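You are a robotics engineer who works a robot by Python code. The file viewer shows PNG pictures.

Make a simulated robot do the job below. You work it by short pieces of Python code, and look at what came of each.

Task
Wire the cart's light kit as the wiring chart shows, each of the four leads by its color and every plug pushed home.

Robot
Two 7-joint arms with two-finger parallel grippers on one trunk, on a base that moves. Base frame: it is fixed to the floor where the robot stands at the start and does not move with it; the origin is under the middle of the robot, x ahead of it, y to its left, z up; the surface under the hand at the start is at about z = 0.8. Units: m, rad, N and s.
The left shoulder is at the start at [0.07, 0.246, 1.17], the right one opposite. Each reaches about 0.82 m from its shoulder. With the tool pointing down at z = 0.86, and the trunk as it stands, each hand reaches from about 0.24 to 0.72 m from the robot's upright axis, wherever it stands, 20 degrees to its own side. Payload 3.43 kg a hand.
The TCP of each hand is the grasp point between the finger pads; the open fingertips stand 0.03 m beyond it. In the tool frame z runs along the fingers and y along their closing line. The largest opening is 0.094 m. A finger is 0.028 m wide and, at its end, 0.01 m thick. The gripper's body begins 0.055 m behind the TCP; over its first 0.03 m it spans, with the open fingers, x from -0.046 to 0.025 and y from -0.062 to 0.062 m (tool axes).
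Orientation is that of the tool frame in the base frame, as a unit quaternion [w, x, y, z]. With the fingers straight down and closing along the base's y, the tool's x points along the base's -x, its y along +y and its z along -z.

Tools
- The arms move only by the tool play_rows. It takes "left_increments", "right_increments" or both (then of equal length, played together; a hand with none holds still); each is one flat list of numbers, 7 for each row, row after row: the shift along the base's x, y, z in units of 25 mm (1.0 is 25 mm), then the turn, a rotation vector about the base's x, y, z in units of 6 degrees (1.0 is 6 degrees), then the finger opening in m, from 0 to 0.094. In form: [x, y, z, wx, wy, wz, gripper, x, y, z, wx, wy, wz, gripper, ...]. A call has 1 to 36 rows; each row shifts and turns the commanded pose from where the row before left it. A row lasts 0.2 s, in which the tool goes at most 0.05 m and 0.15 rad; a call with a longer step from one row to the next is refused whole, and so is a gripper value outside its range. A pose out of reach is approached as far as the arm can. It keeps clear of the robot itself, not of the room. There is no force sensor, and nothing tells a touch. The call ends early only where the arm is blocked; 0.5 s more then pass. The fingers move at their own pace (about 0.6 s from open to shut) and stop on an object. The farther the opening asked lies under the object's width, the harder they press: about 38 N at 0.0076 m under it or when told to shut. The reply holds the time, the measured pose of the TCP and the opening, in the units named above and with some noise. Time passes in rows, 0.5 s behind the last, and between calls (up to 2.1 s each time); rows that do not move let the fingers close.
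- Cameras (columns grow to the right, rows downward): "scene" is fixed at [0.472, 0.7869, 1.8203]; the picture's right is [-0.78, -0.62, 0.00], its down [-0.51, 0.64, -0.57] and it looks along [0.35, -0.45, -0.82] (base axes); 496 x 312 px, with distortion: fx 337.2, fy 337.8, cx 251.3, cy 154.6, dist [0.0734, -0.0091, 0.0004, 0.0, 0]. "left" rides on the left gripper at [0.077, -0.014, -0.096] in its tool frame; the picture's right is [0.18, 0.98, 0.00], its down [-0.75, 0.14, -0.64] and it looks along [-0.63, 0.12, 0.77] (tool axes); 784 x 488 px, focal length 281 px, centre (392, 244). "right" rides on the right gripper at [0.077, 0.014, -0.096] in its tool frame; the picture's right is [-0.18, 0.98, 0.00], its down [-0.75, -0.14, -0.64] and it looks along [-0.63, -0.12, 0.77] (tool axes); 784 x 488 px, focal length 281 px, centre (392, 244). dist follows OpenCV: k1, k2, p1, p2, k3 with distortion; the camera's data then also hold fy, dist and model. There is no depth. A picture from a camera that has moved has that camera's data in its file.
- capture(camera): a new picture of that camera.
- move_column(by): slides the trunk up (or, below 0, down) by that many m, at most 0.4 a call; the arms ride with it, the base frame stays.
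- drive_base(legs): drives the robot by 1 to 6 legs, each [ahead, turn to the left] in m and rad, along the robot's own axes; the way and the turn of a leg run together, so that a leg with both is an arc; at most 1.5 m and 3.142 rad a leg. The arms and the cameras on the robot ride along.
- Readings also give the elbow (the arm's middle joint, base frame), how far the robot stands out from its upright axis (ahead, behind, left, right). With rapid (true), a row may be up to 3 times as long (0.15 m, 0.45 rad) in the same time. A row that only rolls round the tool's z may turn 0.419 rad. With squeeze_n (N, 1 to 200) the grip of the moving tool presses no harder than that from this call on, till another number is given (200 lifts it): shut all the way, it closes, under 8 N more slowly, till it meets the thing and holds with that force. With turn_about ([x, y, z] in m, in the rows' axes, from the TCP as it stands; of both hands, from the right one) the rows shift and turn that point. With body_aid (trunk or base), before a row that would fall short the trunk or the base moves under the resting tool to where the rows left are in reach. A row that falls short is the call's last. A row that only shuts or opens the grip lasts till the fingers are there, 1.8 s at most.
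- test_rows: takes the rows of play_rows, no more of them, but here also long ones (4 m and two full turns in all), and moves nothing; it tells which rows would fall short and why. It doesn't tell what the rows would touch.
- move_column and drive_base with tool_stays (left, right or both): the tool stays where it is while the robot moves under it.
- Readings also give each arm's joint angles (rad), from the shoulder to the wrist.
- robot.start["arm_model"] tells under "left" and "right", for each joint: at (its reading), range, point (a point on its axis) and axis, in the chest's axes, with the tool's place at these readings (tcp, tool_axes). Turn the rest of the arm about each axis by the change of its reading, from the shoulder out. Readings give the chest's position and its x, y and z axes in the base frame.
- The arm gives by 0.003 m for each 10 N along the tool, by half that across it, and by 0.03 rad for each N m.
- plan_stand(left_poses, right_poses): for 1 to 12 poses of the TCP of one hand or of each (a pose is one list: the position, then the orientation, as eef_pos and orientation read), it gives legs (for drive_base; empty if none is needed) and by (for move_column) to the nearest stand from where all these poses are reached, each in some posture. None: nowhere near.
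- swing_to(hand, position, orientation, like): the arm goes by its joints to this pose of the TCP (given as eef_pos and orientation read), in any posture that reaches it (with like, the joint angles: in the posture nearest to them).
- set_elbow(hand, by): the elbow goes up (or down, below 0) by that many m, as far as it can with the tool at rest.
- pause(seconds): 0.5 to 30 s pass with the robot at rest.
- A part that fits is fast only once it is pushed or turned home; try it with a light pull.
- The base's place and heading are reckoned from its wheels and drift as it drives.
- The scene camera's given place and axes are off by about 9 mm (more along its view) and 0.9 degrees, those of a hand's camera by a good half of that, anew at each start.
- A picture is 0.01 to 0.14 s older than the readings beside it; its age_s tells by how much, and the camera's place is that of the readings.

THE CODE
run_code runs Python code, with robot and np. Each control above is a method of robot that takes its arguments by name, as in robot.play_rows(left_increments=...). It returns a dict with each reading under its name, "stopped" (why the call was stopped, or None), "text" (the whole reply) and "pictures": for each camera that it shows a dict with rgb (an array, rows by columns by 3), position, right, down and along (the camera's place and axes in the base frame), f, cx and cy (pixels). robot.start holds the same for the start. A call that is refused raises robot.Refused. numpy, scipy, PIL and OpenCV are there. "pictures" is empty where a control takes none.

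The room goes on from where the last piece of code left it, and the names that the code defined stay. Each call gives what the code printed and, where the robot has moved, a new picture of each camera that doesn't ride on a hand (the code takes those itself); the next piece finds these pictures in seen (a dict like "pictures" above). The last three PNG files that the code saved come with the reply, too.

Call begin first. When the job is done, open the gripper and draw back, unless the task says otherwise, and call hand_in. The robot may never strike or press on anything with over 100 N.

Request:
begin()

```text
The code runs in /workdir/runs/start0.
time: 0.0
left_eef_pos: [0.4899, 0.3246, 1.1252]
left_orientation: [0.0, 0.0, 1.0, 0.0]
left_finger_gap: 0.0942
left_joint angles: [2.775, 0.733, 0.375, 1.733, -0.335, -1.616, 0.88]
left_elbow: [0.1712, 0.4328, 1.3679]
right_eef_pos: [0.4896, -0.0274, 1.1472]
right_orientation: [0.001, 0.001, 1.0, 0.0]
right_finger_gap: 0.0939
right_joint angles: [2.424, 0.209, 0.965, 1.489, 1.946, 1.658, -2.716]
right_elbow: [0.271, -0.285, 1.378]
trunk travel left (down, up): [-0.75, 0.09]
robot x, y, heading: [-0.0045, -0.0017, -0.002]
stands out: [0.55, 0.272, 0.51, 0.358]
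chest position: [-0.0004, -0.0013, 1.1695]
chest axes: [[1.0, 0.0, -0.0001], [0.0, 1.0, -0.0001], [0.0001, 0.0001, 1.0]]
at 0 s; pictures: scene
```

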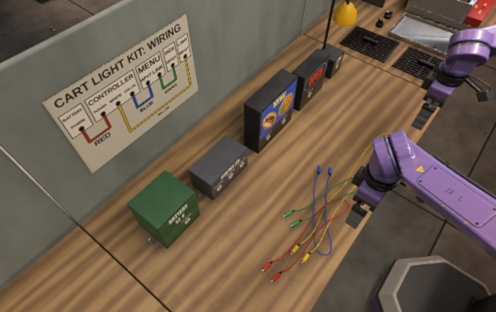

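```python
from PIL import Image
import cv2, json
print(robot.start.keys())
print(robot.start['arm_model'])
def save(p,name,scale=1):
    im=Image.fromarray(p['rgb'])
    if scale!=1: im=im.resize((int(im.width*scale),int(im.height*scale)),Image.LANCZOS)
    im.save(name)
r=robot.capture(camera='left'); pl=r['pictures']['left']; print({k:v for k,v in pl.items() if k!='rgb'}); save(pl,'l.png',1.5)
r=robot.capture(camera='right'); pr=r['pictures']['right']; save(pr,'r.png',1.5)
r=robot.capture(camera='scene'); ps=r['pictures']['scene']; save(ps,'s.png',3)
print({k:v for k,v in ps.items() if k!='rgb'})
print(r['text'])
```

```text
dict_keys(['stopped', 'text', 'time', 'left_eef_pos', 'left_orientation', 'left_finger_gap', 'left_joint angles', 'left_elbow', 'right_eef_pos', 'right_orientation', 'right_finger_gap', 'right_joint angles', 'right_elbow', 'trunk travel left (down, up)', 'robot x, y, heading', 'stands out', 'chest position', 'chest axes', 'pictures', 'arm_model'])
{'left': {'at': [2.77507, 0.73304, 0.37507, 1.73346, -0.33598, -1.61687, 0.87895], 'range': [[-1.15192, 2.96706], [-0.40143, 2.56563], [-2.56563, 2.56563], [0.03491, 2.51327], [-2.86234, 2.86234], [-2.86234, 2.86234], [-3.00197, 3.00197]], 'point': [[0.0698, 0.1769, 0.0001], [0.0698, 0.2461, 0.0001], [0.093, 0.3042, 0.0604], [0.1753, 0.4318, 0.1979], [0.2841, 0.4097, 0.1947], [0.489, 0.3239, 0.1457], [0.489, 0.324, 0.0907]], 'axis': [[0.0, -1.0, -0.0001], [-0.9336, 0.0, 0.3582], [-0.2662, -0.669, -0.6939], [0.1191, 0.6916, -0.7124], [-0.9008, 0.3771, 0.2155], [-0.6671, -0.5526, 0.4996], [-0.0004, -0.0006, 1.0]], 'slides': [False, False, False, False, False, False, False], 'tcp': [0.489, 0.324, -0.0443], 'tool_axes': [[-1.0, 0.0001, -0.0004], [0.0001, 1.0, 0.0006], [0.0004, 0.0006, -1.0]]}, 'right': {'at':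 [2.42339, 0.20996, 0.96587, 1.48842, 1.94517, 1.65876, -2.71573], 'range': [[-1.15192, 2.96706], [-0.40143, 2.56563], [-2.56563, 2.56563], [0.03491, 2.51327], [-2.86234, 2.86234], [-2.86234, 2.86234], [-3.00197, 3.00197]], 'point': [[0.0698, -0.1772, 0.0001], [0.0698, -0.2464, 0.0], [0.1257, -0.2645, 0.064], [0.2722, -0.2829, 0.206], [0.3533, -0.2071, 0.2088], [0.4879, -0.0286, 0.167], [0.488, -0.0286, 0.112]], 'axis': [[0.0, -1.0, -0.0001], [0.7531, 0.0001, -0.6579], [0.6434, -0.2085, 0.7366], [-0.5415, 0.5561, 0.6305], [0.5921, 0.7847, -0.1835], [-0.3563, 0.7894, -0.5], [0.0007, 0.0006, -1.0]], 'slides': [False, False, False, False, False, False, False], 'tcp': [0.4881, -0.0285, -0.023], 'tool_axes': [[-1.0, 0.0013, -0.0007], [0.0013, 1.0, 0.0006], [0.0007, 0.0006, -1.0]]}}
{'position': array([0.4144, 0.3096, 1.2226]), 'right': array([-1.856e-01,  9.826e-01, -2.000e-04]), 'down': array([0.7537, 0.1425, 0.6417]), 'along': array([ 0.6305,  0.119 , -0.7671]), 'f': 281.1, 'cx': 392.0, 'cy': 244.0, 'age_s': 0.099}
{'position': array([0.472 , 0.7869, 1.8203]), 'right': array([-0.7838, -0.621 ,  0.    ]), 'down': array([-0.5103,  0.6441, -0.5698]), 'along': array([ 0.3539, -0.4466, -0.8218]), 'f': 337.2, 'cx': 251.3, 'cy': 154.6, 'fy': 337.8, 'dist': array([ 0.0734, -0.0091,  0.0004,  0.    ,  0.    ]), 'model': 'radial', 'age_s': 0.086}
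taken
at 0 s; pictures: l.png, r.png, s.png
```

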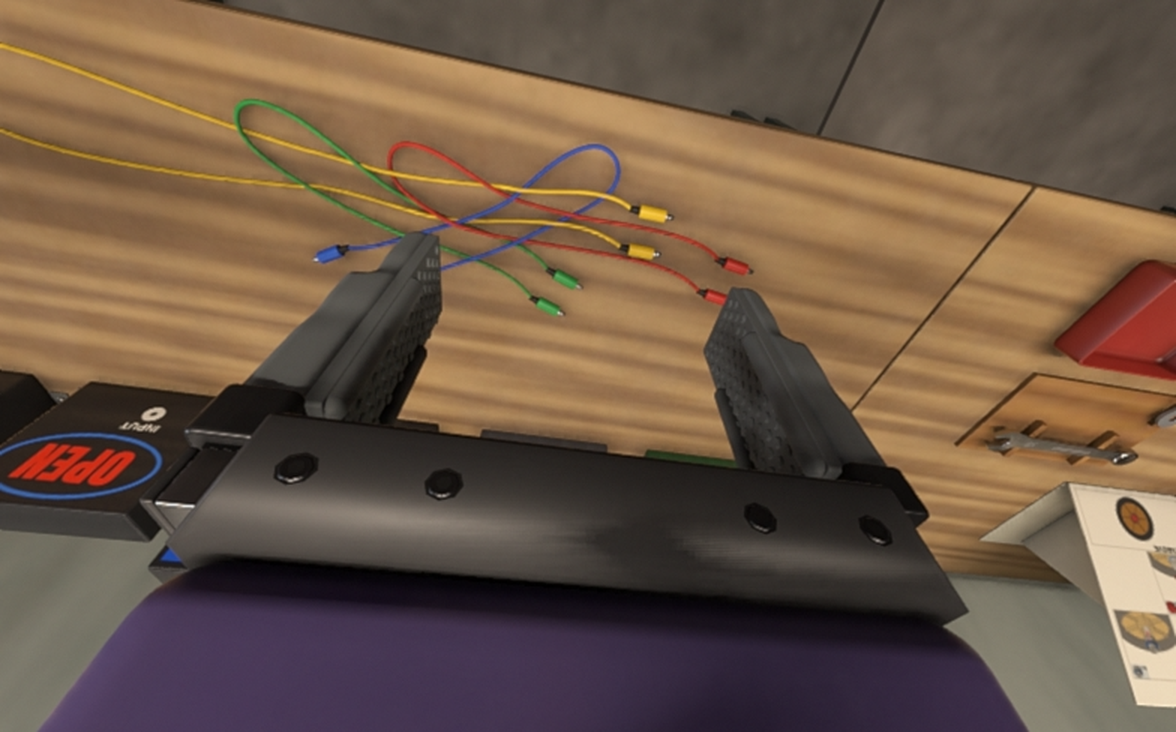

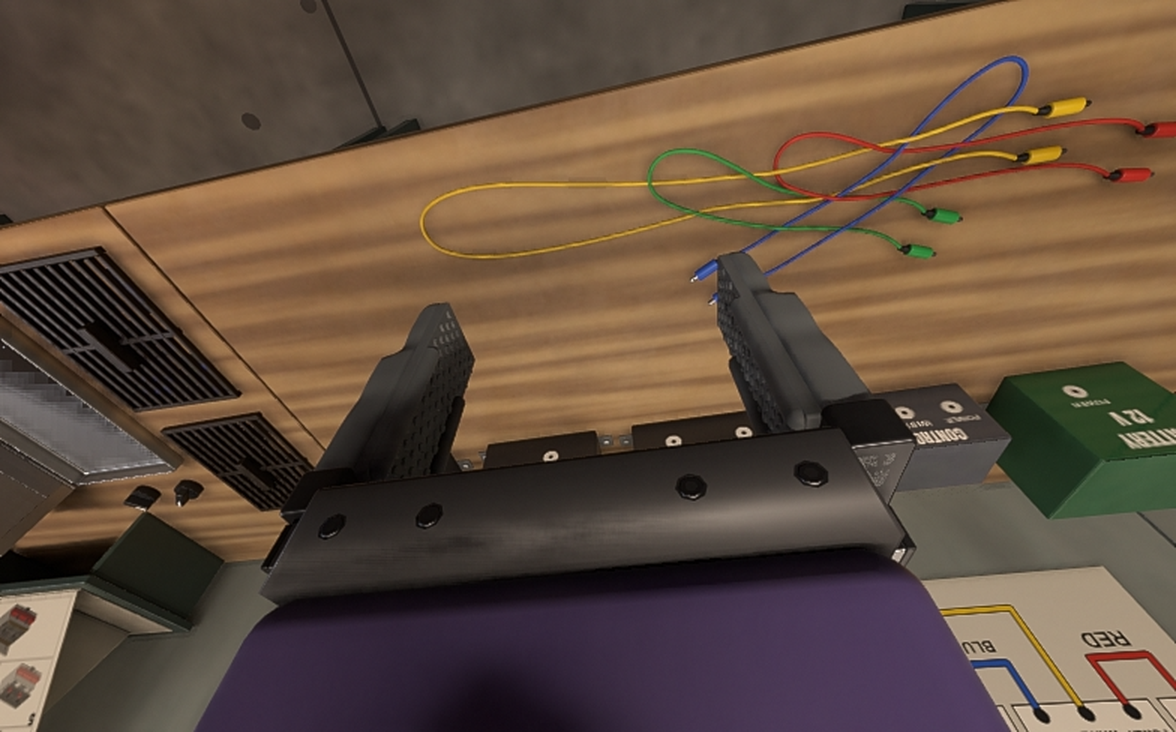

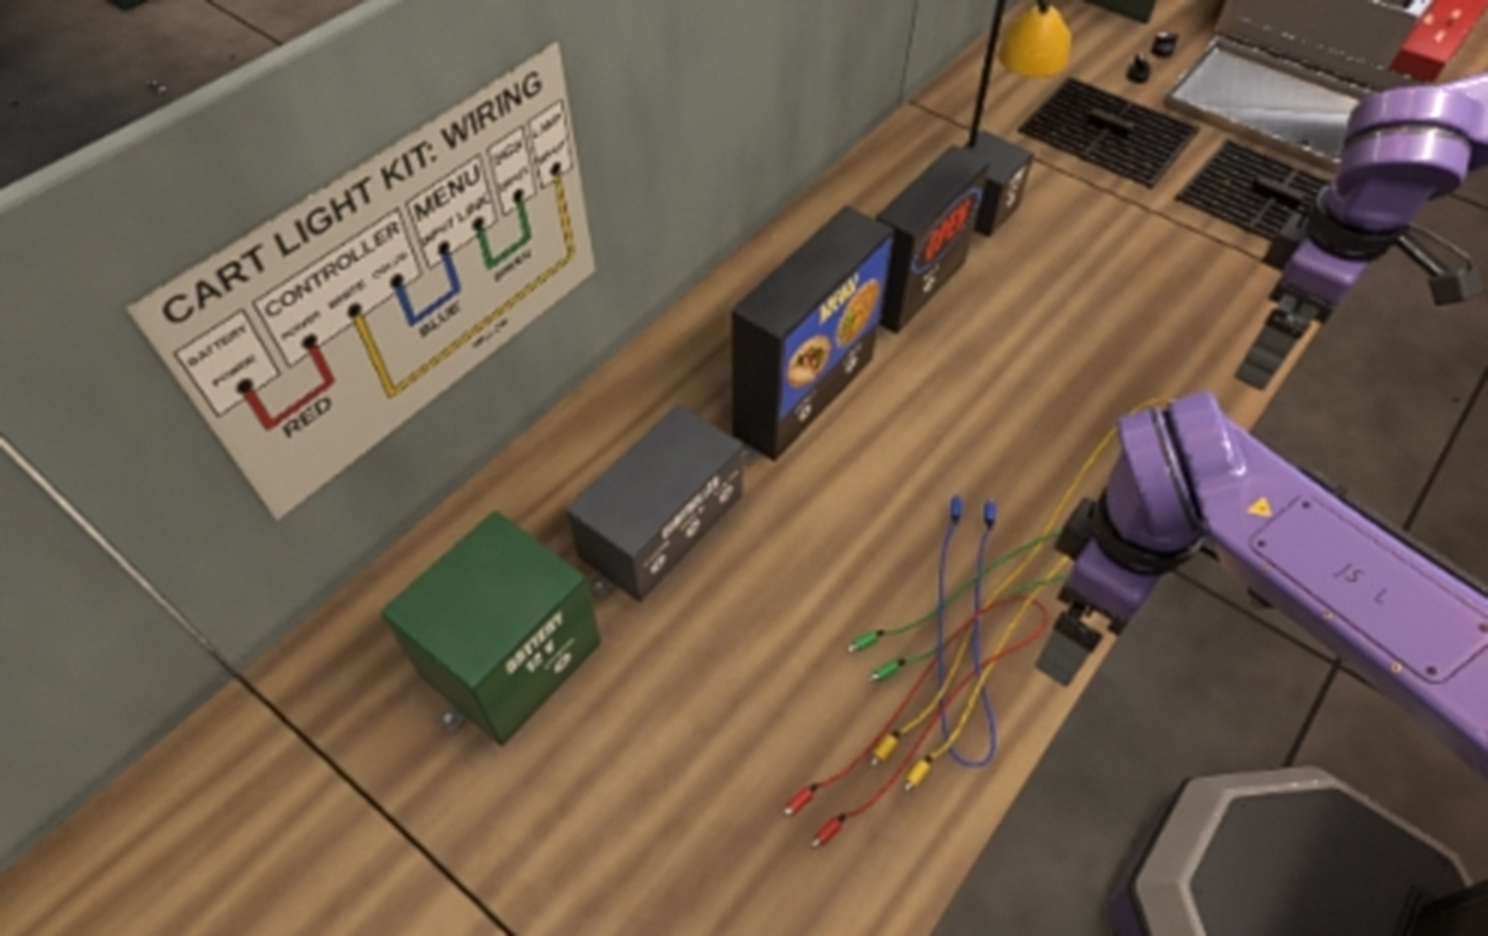

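```python
from scipy.spatial.transform import Rotation as Rot
def q2R(q): return Rot.from_quat([q[1],q[2],q[3],q[0]]).as_matrix()
def R2q(R):
    x,y,z,w=Rot.from_matrix(R).as_quat(); return [float(w),float(x),float(y),float(z)]
def ray(p,u,v):
    if 'dist' in p and p.get('dist') is not None and np.any(np.asarray(p['dist'])!=0):
        K=np.array([[p['f'],0,p['cx']],[0,p.get('fy',p['f']),p['cy']],[0,0,1]])
        x,y=cv2.undistortPoints(np.array([[[u,v]]],float),K,np.asarray(p['dist'],float))[0,0]
    else:
        x=(u-p['cx'])/p['f']; y=(v-p['cy'])/p['f']
    d=x*np.asarray(p['right'])+y*np.asarray(p['down'])+np.asarray(p['along'])
    return np.asarray(p['position']),d/np.linalg.norm(d)
def onz(p,u,v,z=0.8):
    o,d=ray(p,u,v); return o+d*(z-o[2])/d[2]
def onx(p,u,v,x):
    o,d=ray(p,u,v); return o+d*(x-o[0])/d[0]
def proj(p,X):
    X=np.atleast_2d(np.asarray(X,float))-p['position']
    a=X@p['along']; x=X@p['right']/a; y=X@p['down']/a
    if 'dist' in p:
        k=p['dist']; r2=x*x+y*y; s=1+k[0]*r2+k[1]*r2**2
        x,y=x*s+2*k[2]*x*y,y*s+k[2]*(r2+2*y*y)
    return np.squeeze(np.stack([p['cx']+p['f']*x,p['cy']+p.get('fy',p['f'])*y],-1))
def tri(obs):
    A=np.zeros((3,3));b=np.zeros(3);rs=[]
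    for p,u,v in obs:
        o,d=ray(p,u,v);M=np.eye(3)-np.outer(d,d);A+=M;b+=M@o;rs.append((o,M))
    X=np.linalg.solve(A,b)
    return X,[round(float(np.linalg.norm(M@(X-o))),4) for o,M in rs]
np.set_printoptions(precision=4,suppress=True,linewidth=160)
for n,(u,v) in dict(batFL=(503,742),batFR=(600,645),conFL=(640,598),conFR=(742,495),menFL=(775,457),menFR=(870,362),sgnFL=(895,332),lampFL=(988,237),lampFR=(1025,198),
  b1=(956,510),b2=(990,513),g1=(863,641),g2=(886,671),y1=(885,748),y2=(918,772),r1=(800,800),r2=(828,831),edge1=(935,930),edge2=(1280,290),wall=(240,675)).items():
    print(n,onz(ps,u/3,v/3))
print('tri',tri([(pl,652/1.5,213/1.5),(pr,1067/1.5,107/1.5),(ps,918/3,772/3)]))
print('tri',tri([(pl,565/1.5,280/1.5),(pr,944/1.5,215/1.5),(ps,886/3,671/3)]))
print('bat',tri([(pr,1074/1.5,391/1.5),(ps,562/3,662/3)]))
print('con',tri([(pr,951/1.5,406/1.5),(ps,657/3,563/3)]))
print('sign',tri([(pr,550/1.5,456/1.5),(pl,153/1.5,414/1.5),(ps,929/3,283/3)]))
```

```text
batFL [0.8979 0.6625 0.8   ]
batFR [0.8939 0.5241 0.8   ]
conFL [0.898  0.4551 0.8   ]
conFR [0.8943 0.277  0.8   ]
menFL [0.8973 0.2083 0.8   ]
menFR [0.8927 0.0098 0.8   ]
sgnFL [ 0.8964 -0.0543  0.8   ]
lampFL [ 0.8936 -0.2881  0.8   ]
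lampFR [ 0.8937 -0.3924  0.8   ]
b1 [0.6822 0.1357 0.8   ]
b2 [0.6487 0.1144 0.8   ]
g1 [0.6722 0.3426 0.8   ]
g2 [0.6332 0.3558 0.8   ]
y1 [0.5875 0.4256 0.8   ]
y2 [0.548  0.4251 0.8   ]
r1 [0.6242 0.5213 0.8   ]
r2 [0.5853 0.5278 0.8   ]
edge1 [0.458  0.5368 0.8   ]
edge2 [ 0.5285 -0.4379  0.8   ]
wall [1.168  0.7803 0.8   ]
tri (array([0.5568, 0.4124, 0.782 ]), [0.0078, 0.0059, 0.0095])
tri (array([0.6467, 0.3368, 0.7811]), [0.0113, 0.0048, 0.0141])
bat (array([0.912 , 0.5638, 0.8231]), [0.0097, 0.0097])
con (array([0.9132, 0.4116, 0.8217]), [0.0102, 0.0102])
sign (array([ 0.904 , -0.157 ,  0.8367]), [0.0104, 0.0136, 0.0236])
at 0 s; pictures: none, as the robot has not moved
```

```python
S={'last':r}
def upd(r):
    S['last']=r
    if r.get('stopped'): print('STOPPED:',r['stopped'])
    return r
def pose(h):
    r=S['last']; return np.array(r[h+'_eef_pos'],float),q2R(r[h+'_orientation'])
GR={'left':0.094,'right':0.094}
def Rz(a): return Rot.from_euler('z',a,degrees=True).as_matrix()
def Ry(a): return Rot.from_euler('y',a,degrees=True).as_matrix()
def Rx(a): return Rot.from_euler('x',a,degrees=True).as_matrix()
R0=np.diag([-1.,1,-1])
def Rt(yaw,tilt,flip=False):
    R=Rz(yaw)@Ry(-tilt)@R0
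    return R@Rz(180) if flip else R
def mkrows(p0,R0_,p1,R1,g,step=0.03,astep=0.12,nmin=1):
    d=np.asarray(p1)-p0; w=Rot.from_matrix(R1@R0_.T).as_rotvec()
    n=int(max(nmin,np.ceil(np.linalg.norm(d)/step),np.ceil(np.linalg.norm(w)/astep)))
    return [list(d/n/0.025)+list(np.degrees(w)/n/6)+[g] for _ in range(n)]
def flat(rows): return [float(x) for r_ in rows for x in r_]
def play(h,rows,**kw):
    for i in range(0,len(rows),36):
        r=upd(robot.play_rows(**{h+'_increments':flat(rows[i:i+36])},**kw))
        if r.get('stopped'): print(r['text']); break
    return r
def goto(h,p=None,R=None,g=None,step=0.03,astep=0.12,test=False,**kw):
    p0,Ra=pose(h)
    if p is None:p=p0
    if R is None:R=Ra
    if g is not None and not test: GR[h]=g
    rows=mkrows(p0,Ra,p,R,GR[h],step,astep)
    if test:
        t=robot.test_rows(**{h+'_increments':flat(rows[:36])}); print(t['text']); return t
    r=play(h,rows,**kw)
    p1,Rb=pose(h)
    print(h,'at',p1,'err',(p1-p)*1000,'ang',np.degrees(Rot.from_matrix(Rb@R.T).as_rotvec()),'gap',r[h+'_finger_gap'])
    return r
PIC={}
def cap(c,name=None,scale=1.5,rot=False):
    r=upd(robot.capture(camera=c)); p=r['pictures'][c]
    if c!='scene':
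        p['tp'],p['tR']=pose(c)
    p['state']={k:v for k,v in r.items() if k not in('pictures','text')}
    if name:
        PIC[name]=p
        im=Image.fromarray(p['rgb'])
        if rot: im=im.rotate(180)
        im.resize((int(im.width*scale),int(im.height*scale)),Image.LANCZOS).save(name+'.png')
    return p
def crop(p,u0,v0,u1,v1,name,s=5,rot=False,grid=False):
    u0,v0,u1,v1=[int(x) for x in(u0,v0,u1,v1)]
    im=Image.fromarray(p['rgb']).crop((u0,v0,u1,v1)).resize(((u1-u0)*s,(v1-v0)*s),Image.BICUBIC)
    if rot: im=im.rotate(180)
    im.save(name+'.png')
goto('left',[0.60,0.35,1.15],Rt(0,60),test=True)
print(robot.plan_stand(left_poses=[[0.85,0.58,0.86]+R2q(Rt(0,30)),[0.85,0.3,0.86]+R2q(Rt(0,30)),[0.58,0.5,0.83]+R2q(Rt(80,30))])['text'])
```

```text
Traceback (most recent call last):
  File "code3", line 56, in <module>
    goto('left',[0.60,0.35,1.15],Rt(0,60),test=True)
    ~~~~^^^^^^^^^^^^^^^^^^^^^^^^^^^^^^^^^^^^^^^^^^^^
  File "code3", line 28, in goto
    p0,Ra=pose(h)
          ~~~~^^^
  File "code3", line 8, in pose
    r=S['last']; return np.array(r[h+'_eef_pos'],float),q2R(r[h+'_orientation'])
                                 ~^^^^^^^^^^^^^^
KeyError: 'left_eef_pos'
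at 0 s; pictures: none, as the robot has not moved
```

```python
print(r.keys())
S['last']=robot.start
def upd(r):
    if 'left_eef_pos' in r: S['last']=r
    if r.get('stopped'): print('STOPPED:',r['stopped'])
    return r
for h,p in (('left',pl),('right',pr)):
    tp,tR=pose(h); print(h,tR.T@(p['position']-tp),tR.T@p['right'],tR.T@p['down'],tR.T@p['along'])
goto('left',[0.60,0.35,1.15],Rt(0,60),test=True)
goto('left',[0.60,0.35,1.15],Rt(0,90),test=True)
print(robot.plan_stand(left_poses=[[0.85,0.58,0.86]+R2q(Rt(0,30)),[0.85,0.3,0.86]+R2q(Rt(0,30)),[0.58,0.5,0.83]+R2q(Rt(80,30))])['text'])
```

```text
dict_keys(['stopped', 'text', 'taken', 'pictures'])
left [ 0.0755 -0.015  -0.0974] [0.1856 0.9826 0.0002] [-0.7537  0.1425 -0.6417] [-0.6305  0.119   0.7671]
right [ 0.0778  0.0137 -0.0964] [-0.184   0.983   0.0008] [-0.7548 -0.1408 -0.6409] [-0.6298 -0.1185  0.7677]
every row is in reach
left hand would fall short: row 14 (row 14: joint 5 at its end (1 is at the shoulder); short by 0.007 m and 0.087 rad; another posture of the arm reaches the last pose; with body_aid the robot looks for a place from which the rows are in reach)
legs: [[0.0, 0.244], [0.3092, 0.0], [0.0, -0.244]]
by: 0.0
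at 0 s; pictures: scene
```

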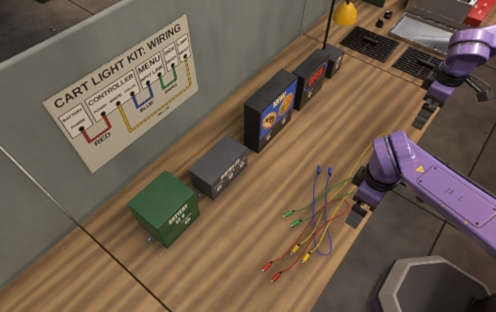

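```python
goto('left',[0.66,0.40,1.15],Rt(0,65))
p=cap('left','a1',rot=True)
print(S['last']['text'])
```

```text
left at [0.6603 0.3994 1.1538] err [ 0.3 -0.6  3.8] ang [-0.0616  0.3212  0.0966] gap 0.0942
time: 2.6
left_eef_pos: [0.6603, 0.3994, 1.1538]
left_orientation: [0.535, -0.001, 0.845, 0.0]
left_finger_gap: 0.0942
left_joint angles: [2.651, 1.016, 0.38, 1.738, -1.963, -0.452, 1.201]
left_elbow: [0.1699, 0.4863, 1.301]
right_eef_pos: [0.49, -0.027, 1.147]
right_orientation: [0.001, 0.001, 1.0, 0.0]
right_finger_gap: 0.0939
right_joint angles: [2.423, 0.209, 0.965, 1.489, 1.944, 1.658, -2.716]
right_elbow: [0.2738, -0.2844, 1.3779]
left joints allow a turn about the tool's z of: [5.236, -1.92]
trunk travel left (down, up): [-0.75, 0.09]
robot x, y, heading: [-0.0045, -0.0017, -0.002]
stands out: [0.693, 0.272, 0.563, 0.357]
chest position: [-0.0002, -0.001, 1.17]
chest axes: [[1.0, 0.0, -0.0003], [0.0, 1.0, -0.0004], [0.0003, 0.0004, 1.0]]
at 3 s; pictures: scene, a1.png
```

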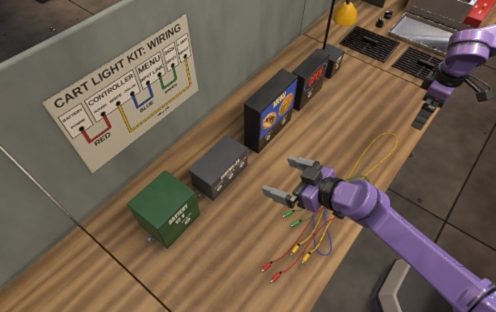

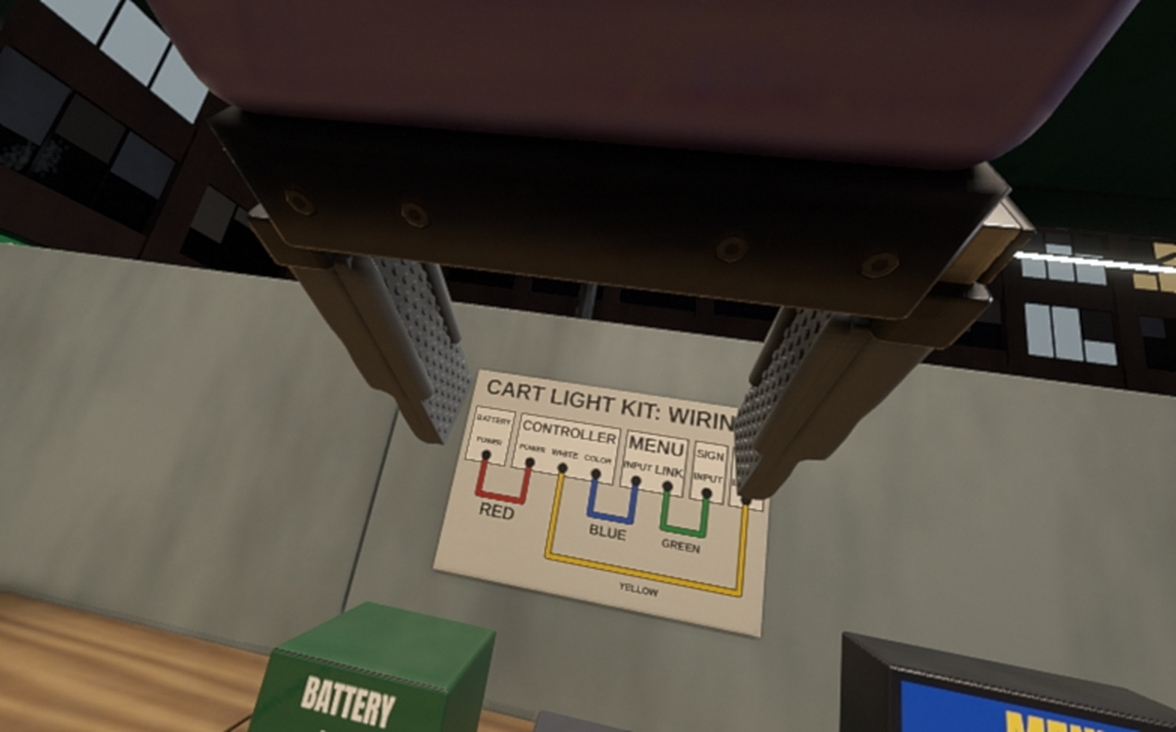

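```python
goto('left',[0.74,0.45,1.0],Rt(0,40))
p=cap('left','a2',rot=True)
goto('left',[0.74,0.22,1.0],Rt(0,40))
p=cap('left','a3',rot=True)
print(S['last']['text'])
```

```text
left at [0.7387 0.4488 0.9981] err [-1.3 -1.2 -1.9] ang [-0.0392 -0.2403  0.1077] gap 0.0942
left at [0.7363 0.221  0.9978] err [-3.7  1.  -2.2] ang [ 0.0685 -0.495   0.1469] gap 0.0942
time: 6.9
left_eef_pos: [0.7363, 0.221, 0.9978]
left_orientation: [0.346, -0.001, 0.938, 0.001]
left_finger_gap: 0.0942
left_joint angles: [2.107, 0.272, 0.457, 1.225, -1.073, -0.508, 0.951]
left_elbow: [0.3275, 0.3113, 1.2876]
right_eef_pos: [0.4896, -0.0275, 1.1471]
right_orientation: [0.001, 0.001, 1.0, 0.0]
right_finger_gap: 0.0939
right_joint angles: [2.424, 0.209, 0.965, 1.485, 1.946, 1.662, -2.717]
right_elbow: [0.2718, -0.2825, 1.3759]
left joints allow a turn about the tool's z of: [4.014, -3.491]
trunk travel left (down, up): [-0.75, 0.09]
robot x, y, heading: [-0.0045, -0.0017, -0.002]
stands out: [0.767, 0.272, 0.384, 0.358]
chest position: [0.001, 0.0004, 1.1695]
chest axes: [[1.0, 0.0, 0.0], [0.0, 1.0, 0.0001], [0.0, -0.0001, 1.0]]
at 7 s; pictures: scene, a2.png, a3.png
```

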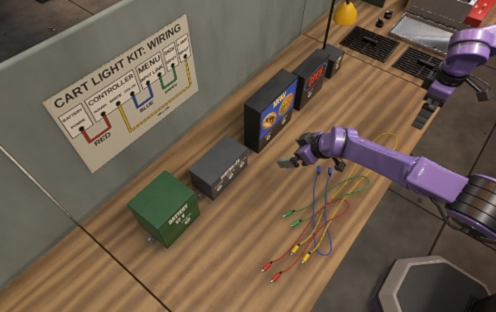

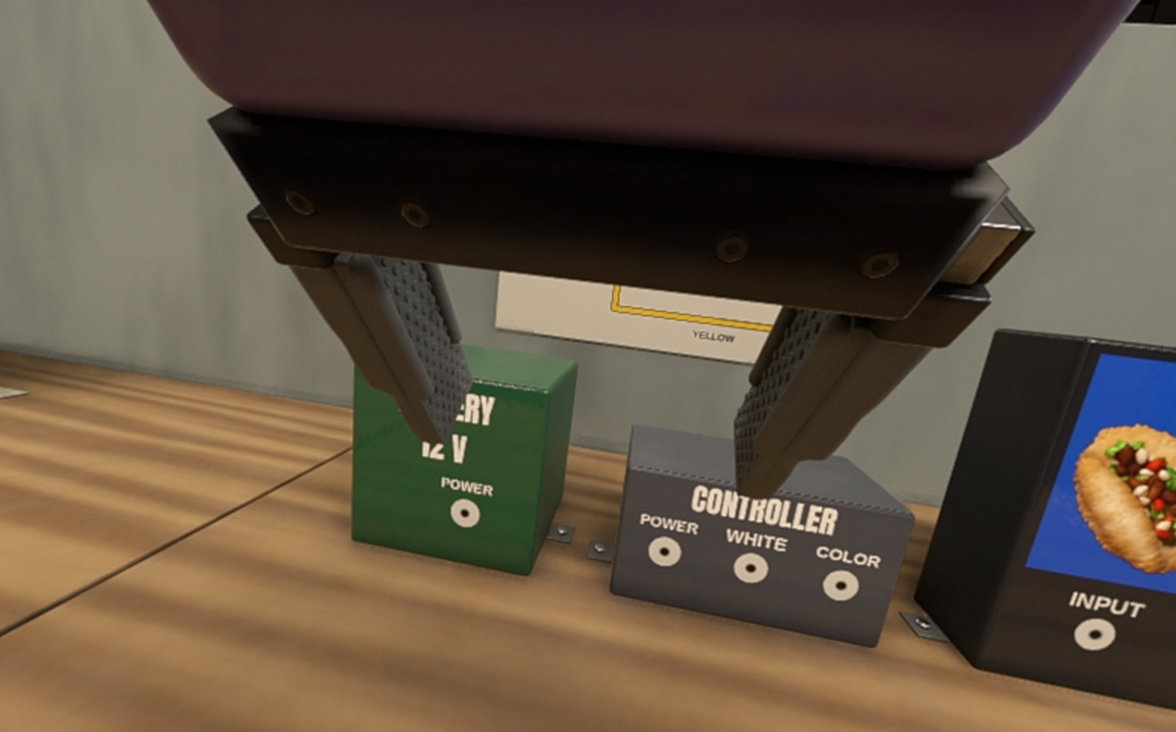

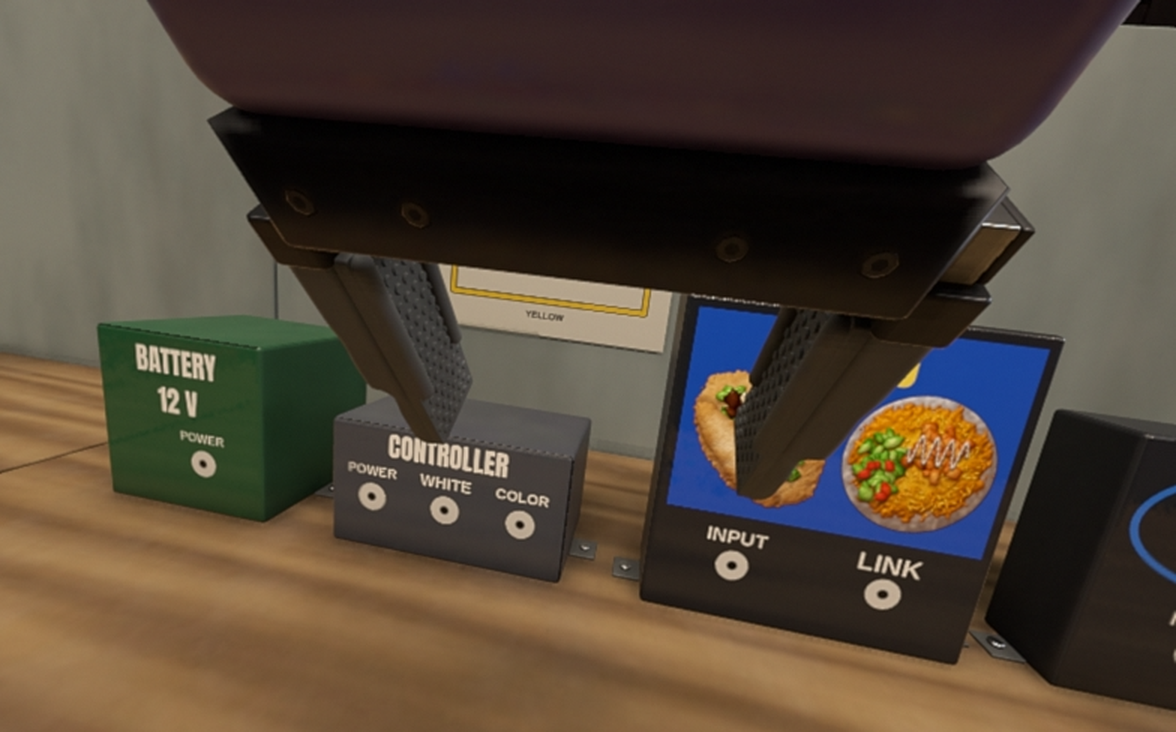

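```python
goto('left',[0.64,0.42,0.95],Rt(0,-5))
upd(robot.pause(seconds=0.6)); print(pose('left')[0])
p=cap('left','a4',rot=True,scale=2)
goto('left',[0.64,0.22,0.95],Rt(0,-5))
upd(robot.pause(seconds=0.6)); print(pose('left')[0])
p=cap('left','a5',rot=True,scale=2)
```

```text
left at [0.6447 0.4215 0.9495] err [ 4.7  1.5 -0.5] ang [-0.5873  0.6161 -0.3184] gap 0.0942
[0.6446 0.4211 0.9496]
left at [0.639  0.2176 0.9495] err [-1.  -2.4 -0.5] ang [ 0.0995  0.1583 -0.3484] gap 0.0942
[0.639  0.2179 0.9498]
at 12 s; pictures: scene, a4.png, a5.png
```

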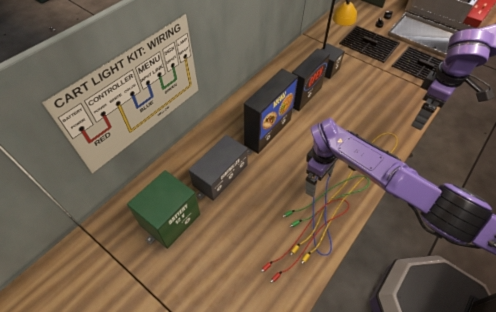

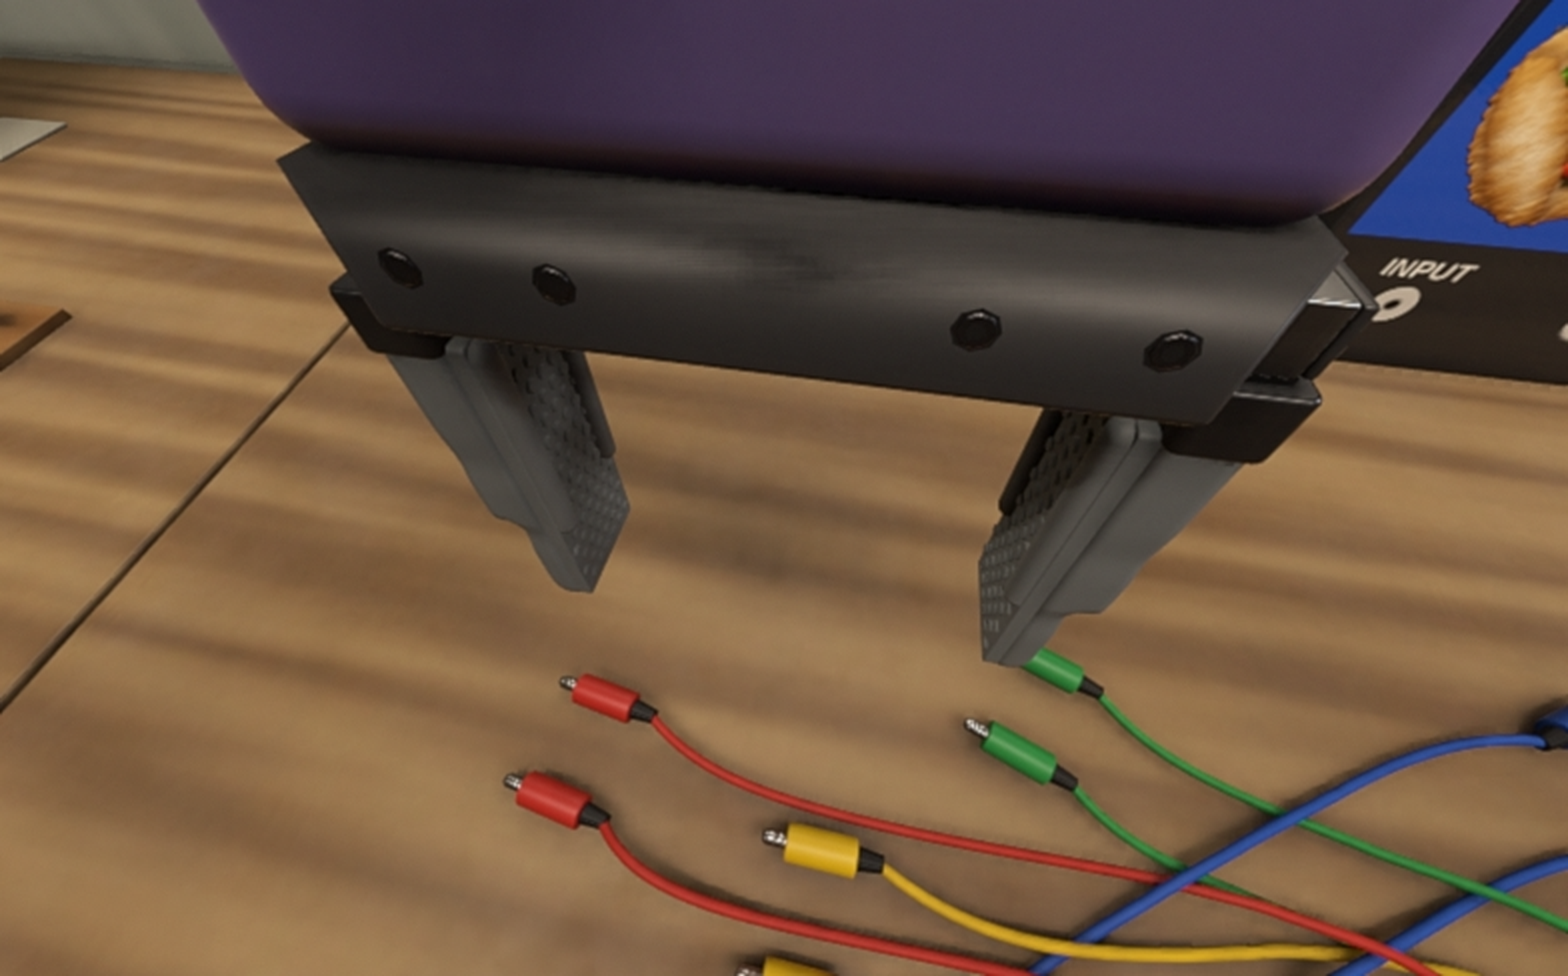

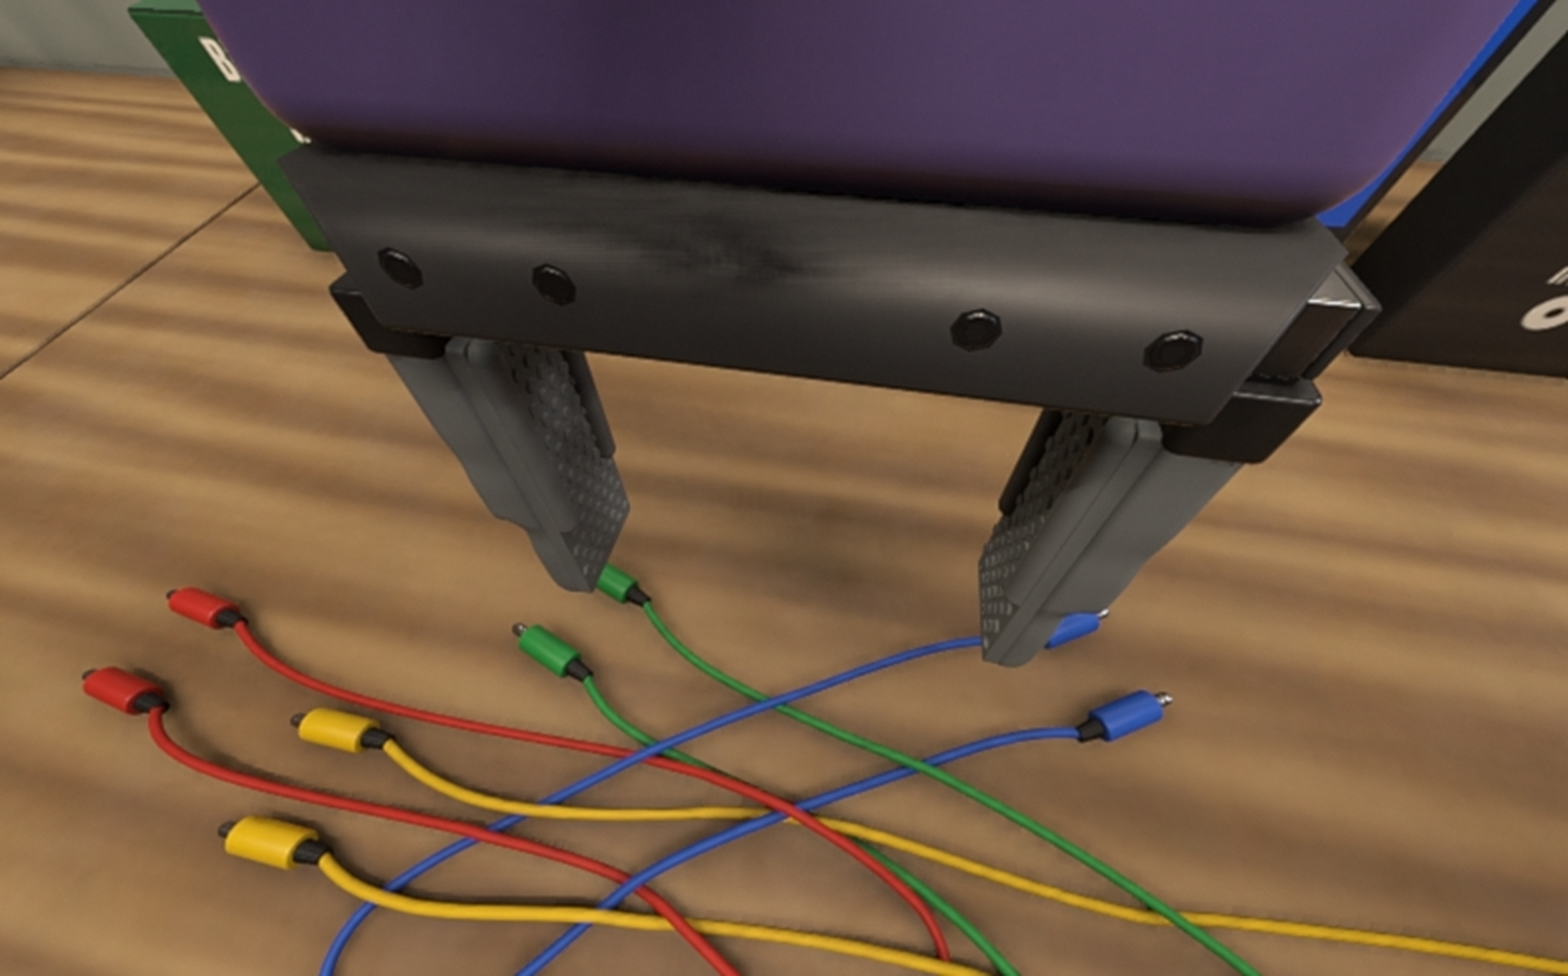

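```python
def U(u,v,s=2): # from rotated, scaled picture to raw pixel-centre coords
    return 784-u/s-0.5,488-v/s-0.5
a4,a5,a2,a3=[PIC[k] for k in('a4','a5','a2','a3')]
pts={'r1tip':((560,681),(167,594)),'r1back':((655,716),(241,621)),'r2tip':((504,779),(83,676)),'r2back':((607,820),(160,704)),
'y1tip':((763,836),(291,720)),'y1back':((884,865),(388,740)),'g2tip':((965,722),(513,628)),'g2back':((1076,787),(588,676))}
for k,(A,B) in pts.items(): print(k,tri([(a4,*U(*A)),(a5,*U(*B))]))
for k,(A,B) in {'bat':((465,513),(203,463)),'cP':((665,551),(371,496)),'cW':((750,568),(444,510)),'cC':((840,585),(519,524)),'mI':((1095,634),(731,565)),'batFR':((528,574),(263,520)),'conFR':((876,646),(558,580))}.items():
    print(k,tri([(a2,*U(*A,1.5)),(a3,*U(*B,1.5))]))
crop(a4,784-900/2,488-910/2,784-740/2,488-790/2,'c1',s=12,rot=True)
crop(a5,784-400/2,488-900/2,784-60/2,488-650/2,'c2',s=7,rot=True)
# finger outline on y=+-0.047 planes
tp,tR=a4['tp'],a4['tR']
for (u,v) in [(593,591),(629,508),(614,458),(575,530),(985,660),(979,565),(1001,510),(1015,608)]:
    o,d=ray(a4,*U(u,v)); o=tR.T@(o-tp); d=tR.T@d; y=0.047 if u<800 else -0.047
    print((u,v),o+d*(y-o[1])/d[1])
```

```text
r1tip (array([0.6285, 0.5147, 0.812 ]), [0.0, 0.0])
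r1back (array([0.6227, 0.4713, 0.8106]), [0.0003, 0.0003])
r2tip (array([0.5892, 0.5217, 0.811 ]), [0.0006, 0.0006])
r2back (array([0.5841, 0.4773, 0.812 ]), [0.0002, 0.0002])
y1tip (array([0.589 , 0.4196, 0.81  ]), [0.0004, 0.0004])
y1back (array([0.5887, 0.3751, 0.8096]), [0.0001, 0.0001])
g2tip (array([0.6427, 0.3465, 0.8086]), [0.0003, 0.0003])
g2back (array([0.6273, 0.3044, 0.8083]), [0.0005, 0.0005])
bat (array([0.8968, 0.5443, 0.8481]), [0.0, 0.0])
cP (array([0.8975, 0.3955, 0.8479]), [0.0004, 0.0004])
cW (array([0.8996, 0.3363, 0.8464]), [0.0002, 0.0002])
cC (array([0.9   , 0.2768, 0.8467]), [0.0001, 0.0001])
mI (array([0.9019, 0.121 , 0.8457]), [0.0002, 0.0002])
batFR (array([0.8993, 0.4922, 0.8065]), [0.0002, 0.0002])
conFR (array([0.903 , 0.2428, 0.8047]), [0.0001, 0.0001])
(593, 591) [0.012  0.047  0.0312]
(629, 508) [-0.0145  0.047   0.0301]
(614, 458) [-0.0154  0.047   0.0101]
(575, 530) [0.0083 0.047  0.0095]
(985, 660) [ 0.0188 -0.047   0.0176]
(979, 565) [-0.0059 -0.047   0.0191]
(1001, 510) [-0.0085 -0.047   0.0008]
(1015, 608) [ 0.0173 -0.047  -0.0026]
at 12 s; pictures: c1.png, c2.png
```

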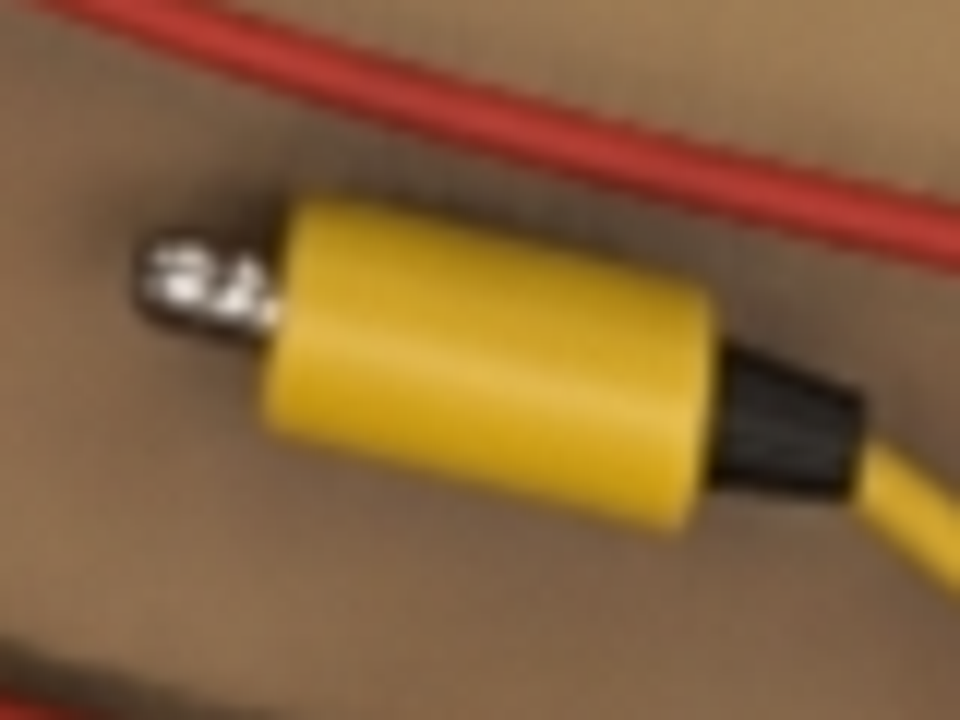

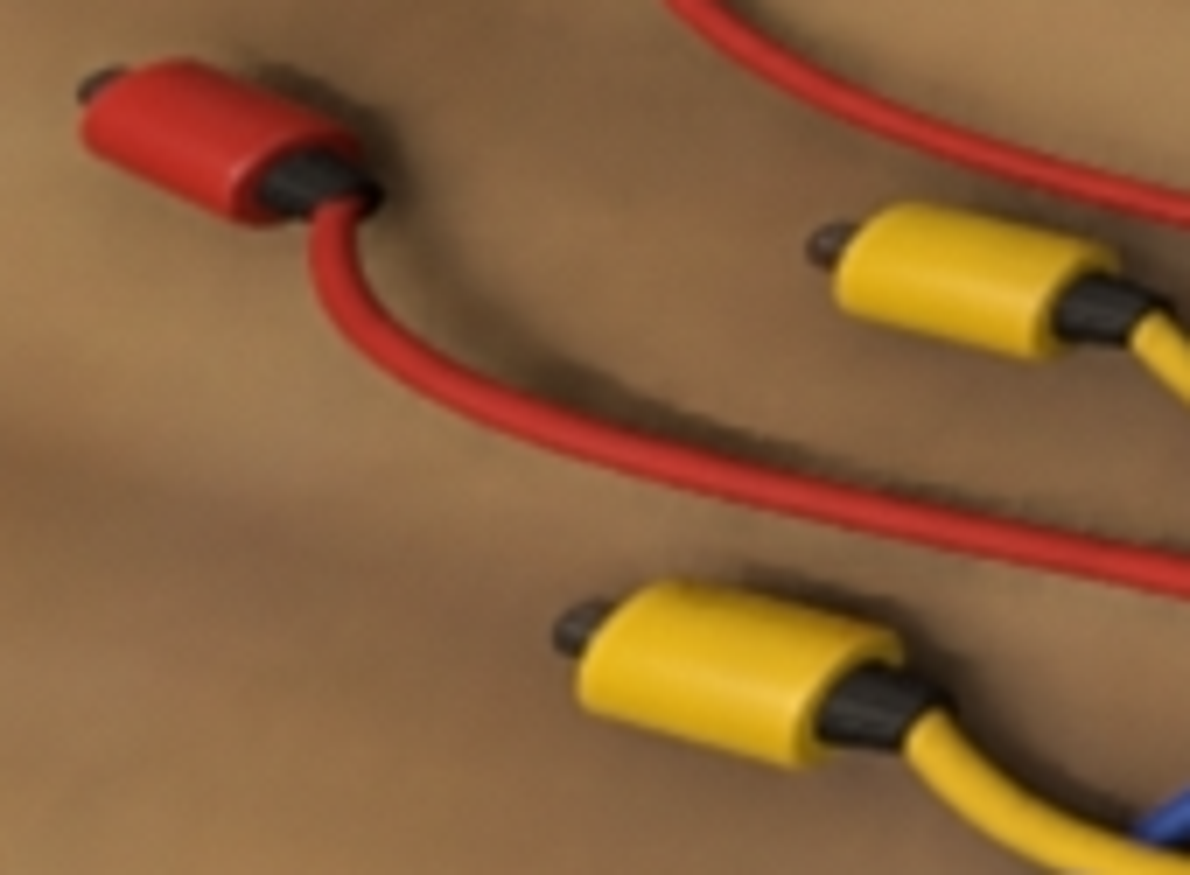

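```python
CMD={'left':[np.array([0.640,0.2197,0.9505]),Rt(0,-5)],'right':[np.array([0.4897,-0.0274,1.1472]),Rt(0,0)]}
def sync(h): CMD[h]=list(pose(h))
def goto(h,p=None,R=None,g=None,step=0.03,astep=0.12,test=False,quiet=False,**kw):
    p0,Ra=CMD[h]
    p=p0 if p is None else np.array(p,float)
    if R is None:R=Ra
    if g is not None and not test: GR[h]=g
    rows=mkrows(p0,Ra,p,R,GR[h],step,astep)
    if test:
        t=robot.test_rows(**{h+'_increments':flat(rows[:36])}); print(t['text']); return t
    r=play(h,rows,**kw)
    p1,Rb=pose(h)
    CMD[h]=[p,R]
    if r.get('stopped'): sync(h)
    if not quiet: print(h,'at',p1,'err',np.round((p1-p)*1000,1),'ang',np.round(np.degrees(Rot.from_matrix(Rb@R.T).as_rotvec()),2),'gap',r[h+'_finger_gap'])
    return r
goto('left',[0.48,0.33,1.10],Rt(0,10))
L=[[0.865,y,0.865]+R2q(Rt(0,30)) for y in (0.544,0.336,0.02)]+[[0.6,0.5,0.83]+R2q(Rt(82,30)),[0.55,0.4,0.83]+R2q(Rt(90,30)),[0.65,0.11,0.83]+R2q(Rt(-50,30))]
Rr=[[0.865,y,0.865]+R2q(Rt(0,30)) for y in (-0.17,-0.36)]+[[0.55,0.38,0.83]+R2q(Rt(90,30)),[0.63,0.31,0.83]+R2q(Rt(70,30))]
print(robot.plan_stand(left_poses=L,right_poses=Rr)['text'])
print(robot.plan_stand(left_poses=L)['text'])
```

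```text
left at [0.4805 0.3296 1.0999] err [ 0.5 -0.4 -0.1] ang [ 0.12 -0.1  -0.1 ] gap 0.0942
legs: [[0.0, 0.244], [0.3092, 0.0], [0.0, 0.017]]
by: -0.1
legs: [[0.3, 0.0]]
by: 0.0
at 14 s; pictures: scene
```

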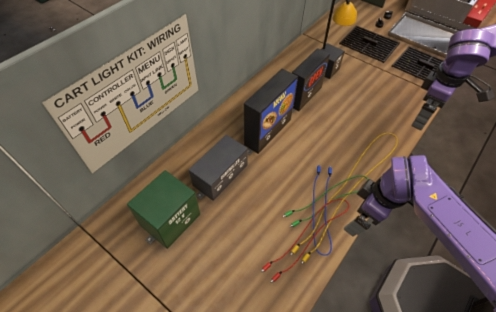

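```python
goto('right',[0.38,-0.05,1.10],Rt(0,-10))
p=cap('right','b1',rot=True)
for (u,v) in [(400,127),(950,10)]: print(onz(pr,u/1.5,v/1.5,0))
print(onz(pl,760/1.5,120/1.5,0))
print(onz(pl,400/1.5,38/1.5,0.803),onz(pl,1033/1.5,186/1.5,0.803),onz(pr,105/1.5,207/1.5,0.803))
```

```text
right at [ 0.3781 -0.0521  1.1018] err [-1.9 -2.1  1.8] ang [-0.13 -0.13 -0.22] gap 0.0939
[ 0.545  -0.5385  0.    ]
[0.5587 0.7881 0.    ]
[0.5376 0.7773 0.    ]
[0.4565 0.1671 0.803 ] [0.4599 0.7509 0.803 ] [ 0.4701 -0.5341  0.803 ]
at 16 s; pictures: scene, b1.png
```

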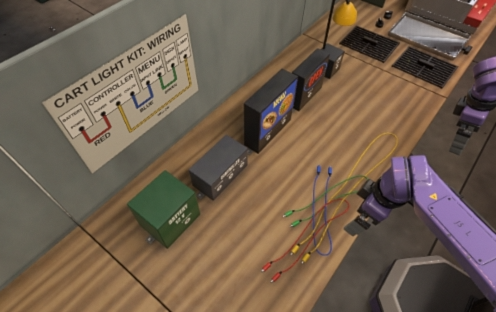

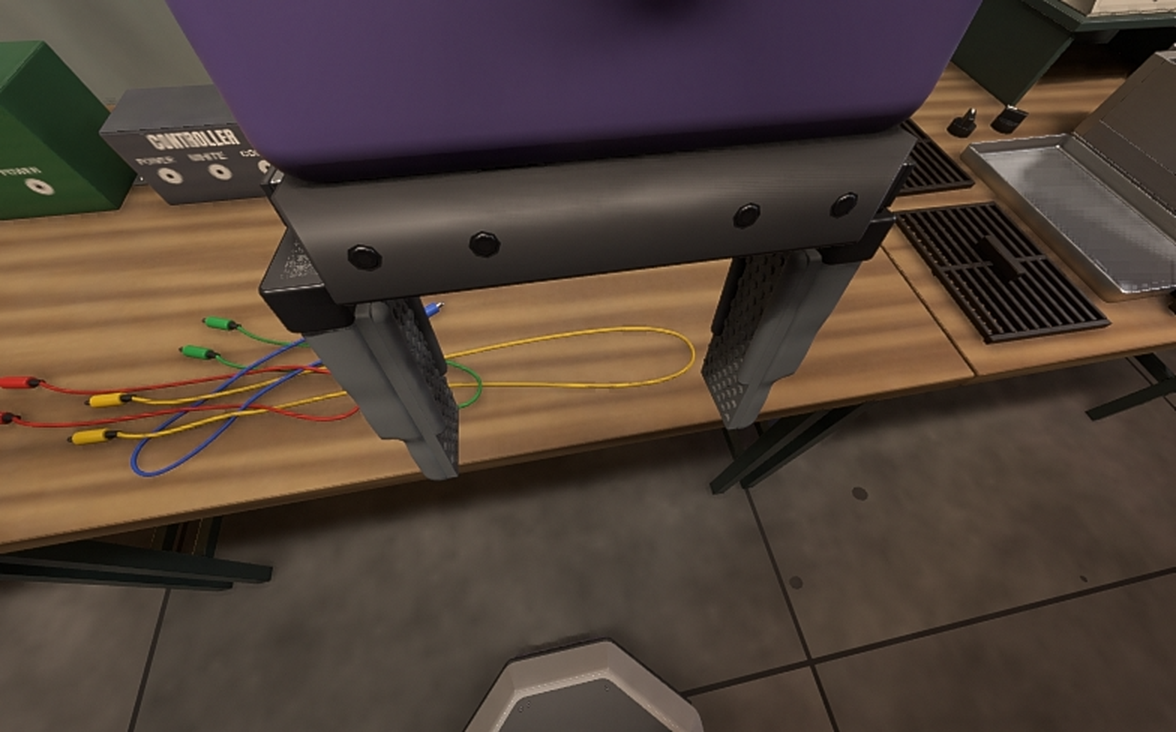

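```python
r=upd(robot.drive_base(legs=[[0,0.38],[0.27,0],[0,-0.378]]))
print(r['text'])
upd(robot.pause(seconds=0.5)); sync('left'); sync('right')
p=cap('scene','s1',scale=3)
```

```text
time: 20.5
left_eef_pos: [0.7311, 0.4295, 1.0976]
left_orientation: [0.088, 0.003, 0.996, 0.0]
left_finger_gap: 0.0942
left_joint angles: [2.815, 0.993, 0.435, 1.943, -0.7, -1.515, 1.012]
left_elbow: [0.3985, 0.5834, 1.3214]
right_eef_pos: [0.628, 0.0476, 1.1005]
right_orientation: [-0.086, 0.003, 0.996, 0.0]
right_finger_gap: 0.0939
right_joint angles: [2.466, 0.401, 0.997, 1.909, 2.021, 1.58, -2.519]
right_elbow: [0.5034, -0.2351, 1.374]
trunk travel left (down, up): [-0.75, 0.09]
robot x, y, heading: [0.2528, 0.101, -0.006]
stands out: [0.515, 0.272, 0.561, 0.408]
chest position: [0.2495, 0.1021, 1.17]
chest axes: [[1.0, -0.0034, -0.0003], [0.0034, 1.0, 0.0004], [0.0003, -0.0004, 1.0]]
at 21 s; pictures: scene, s1.png
```

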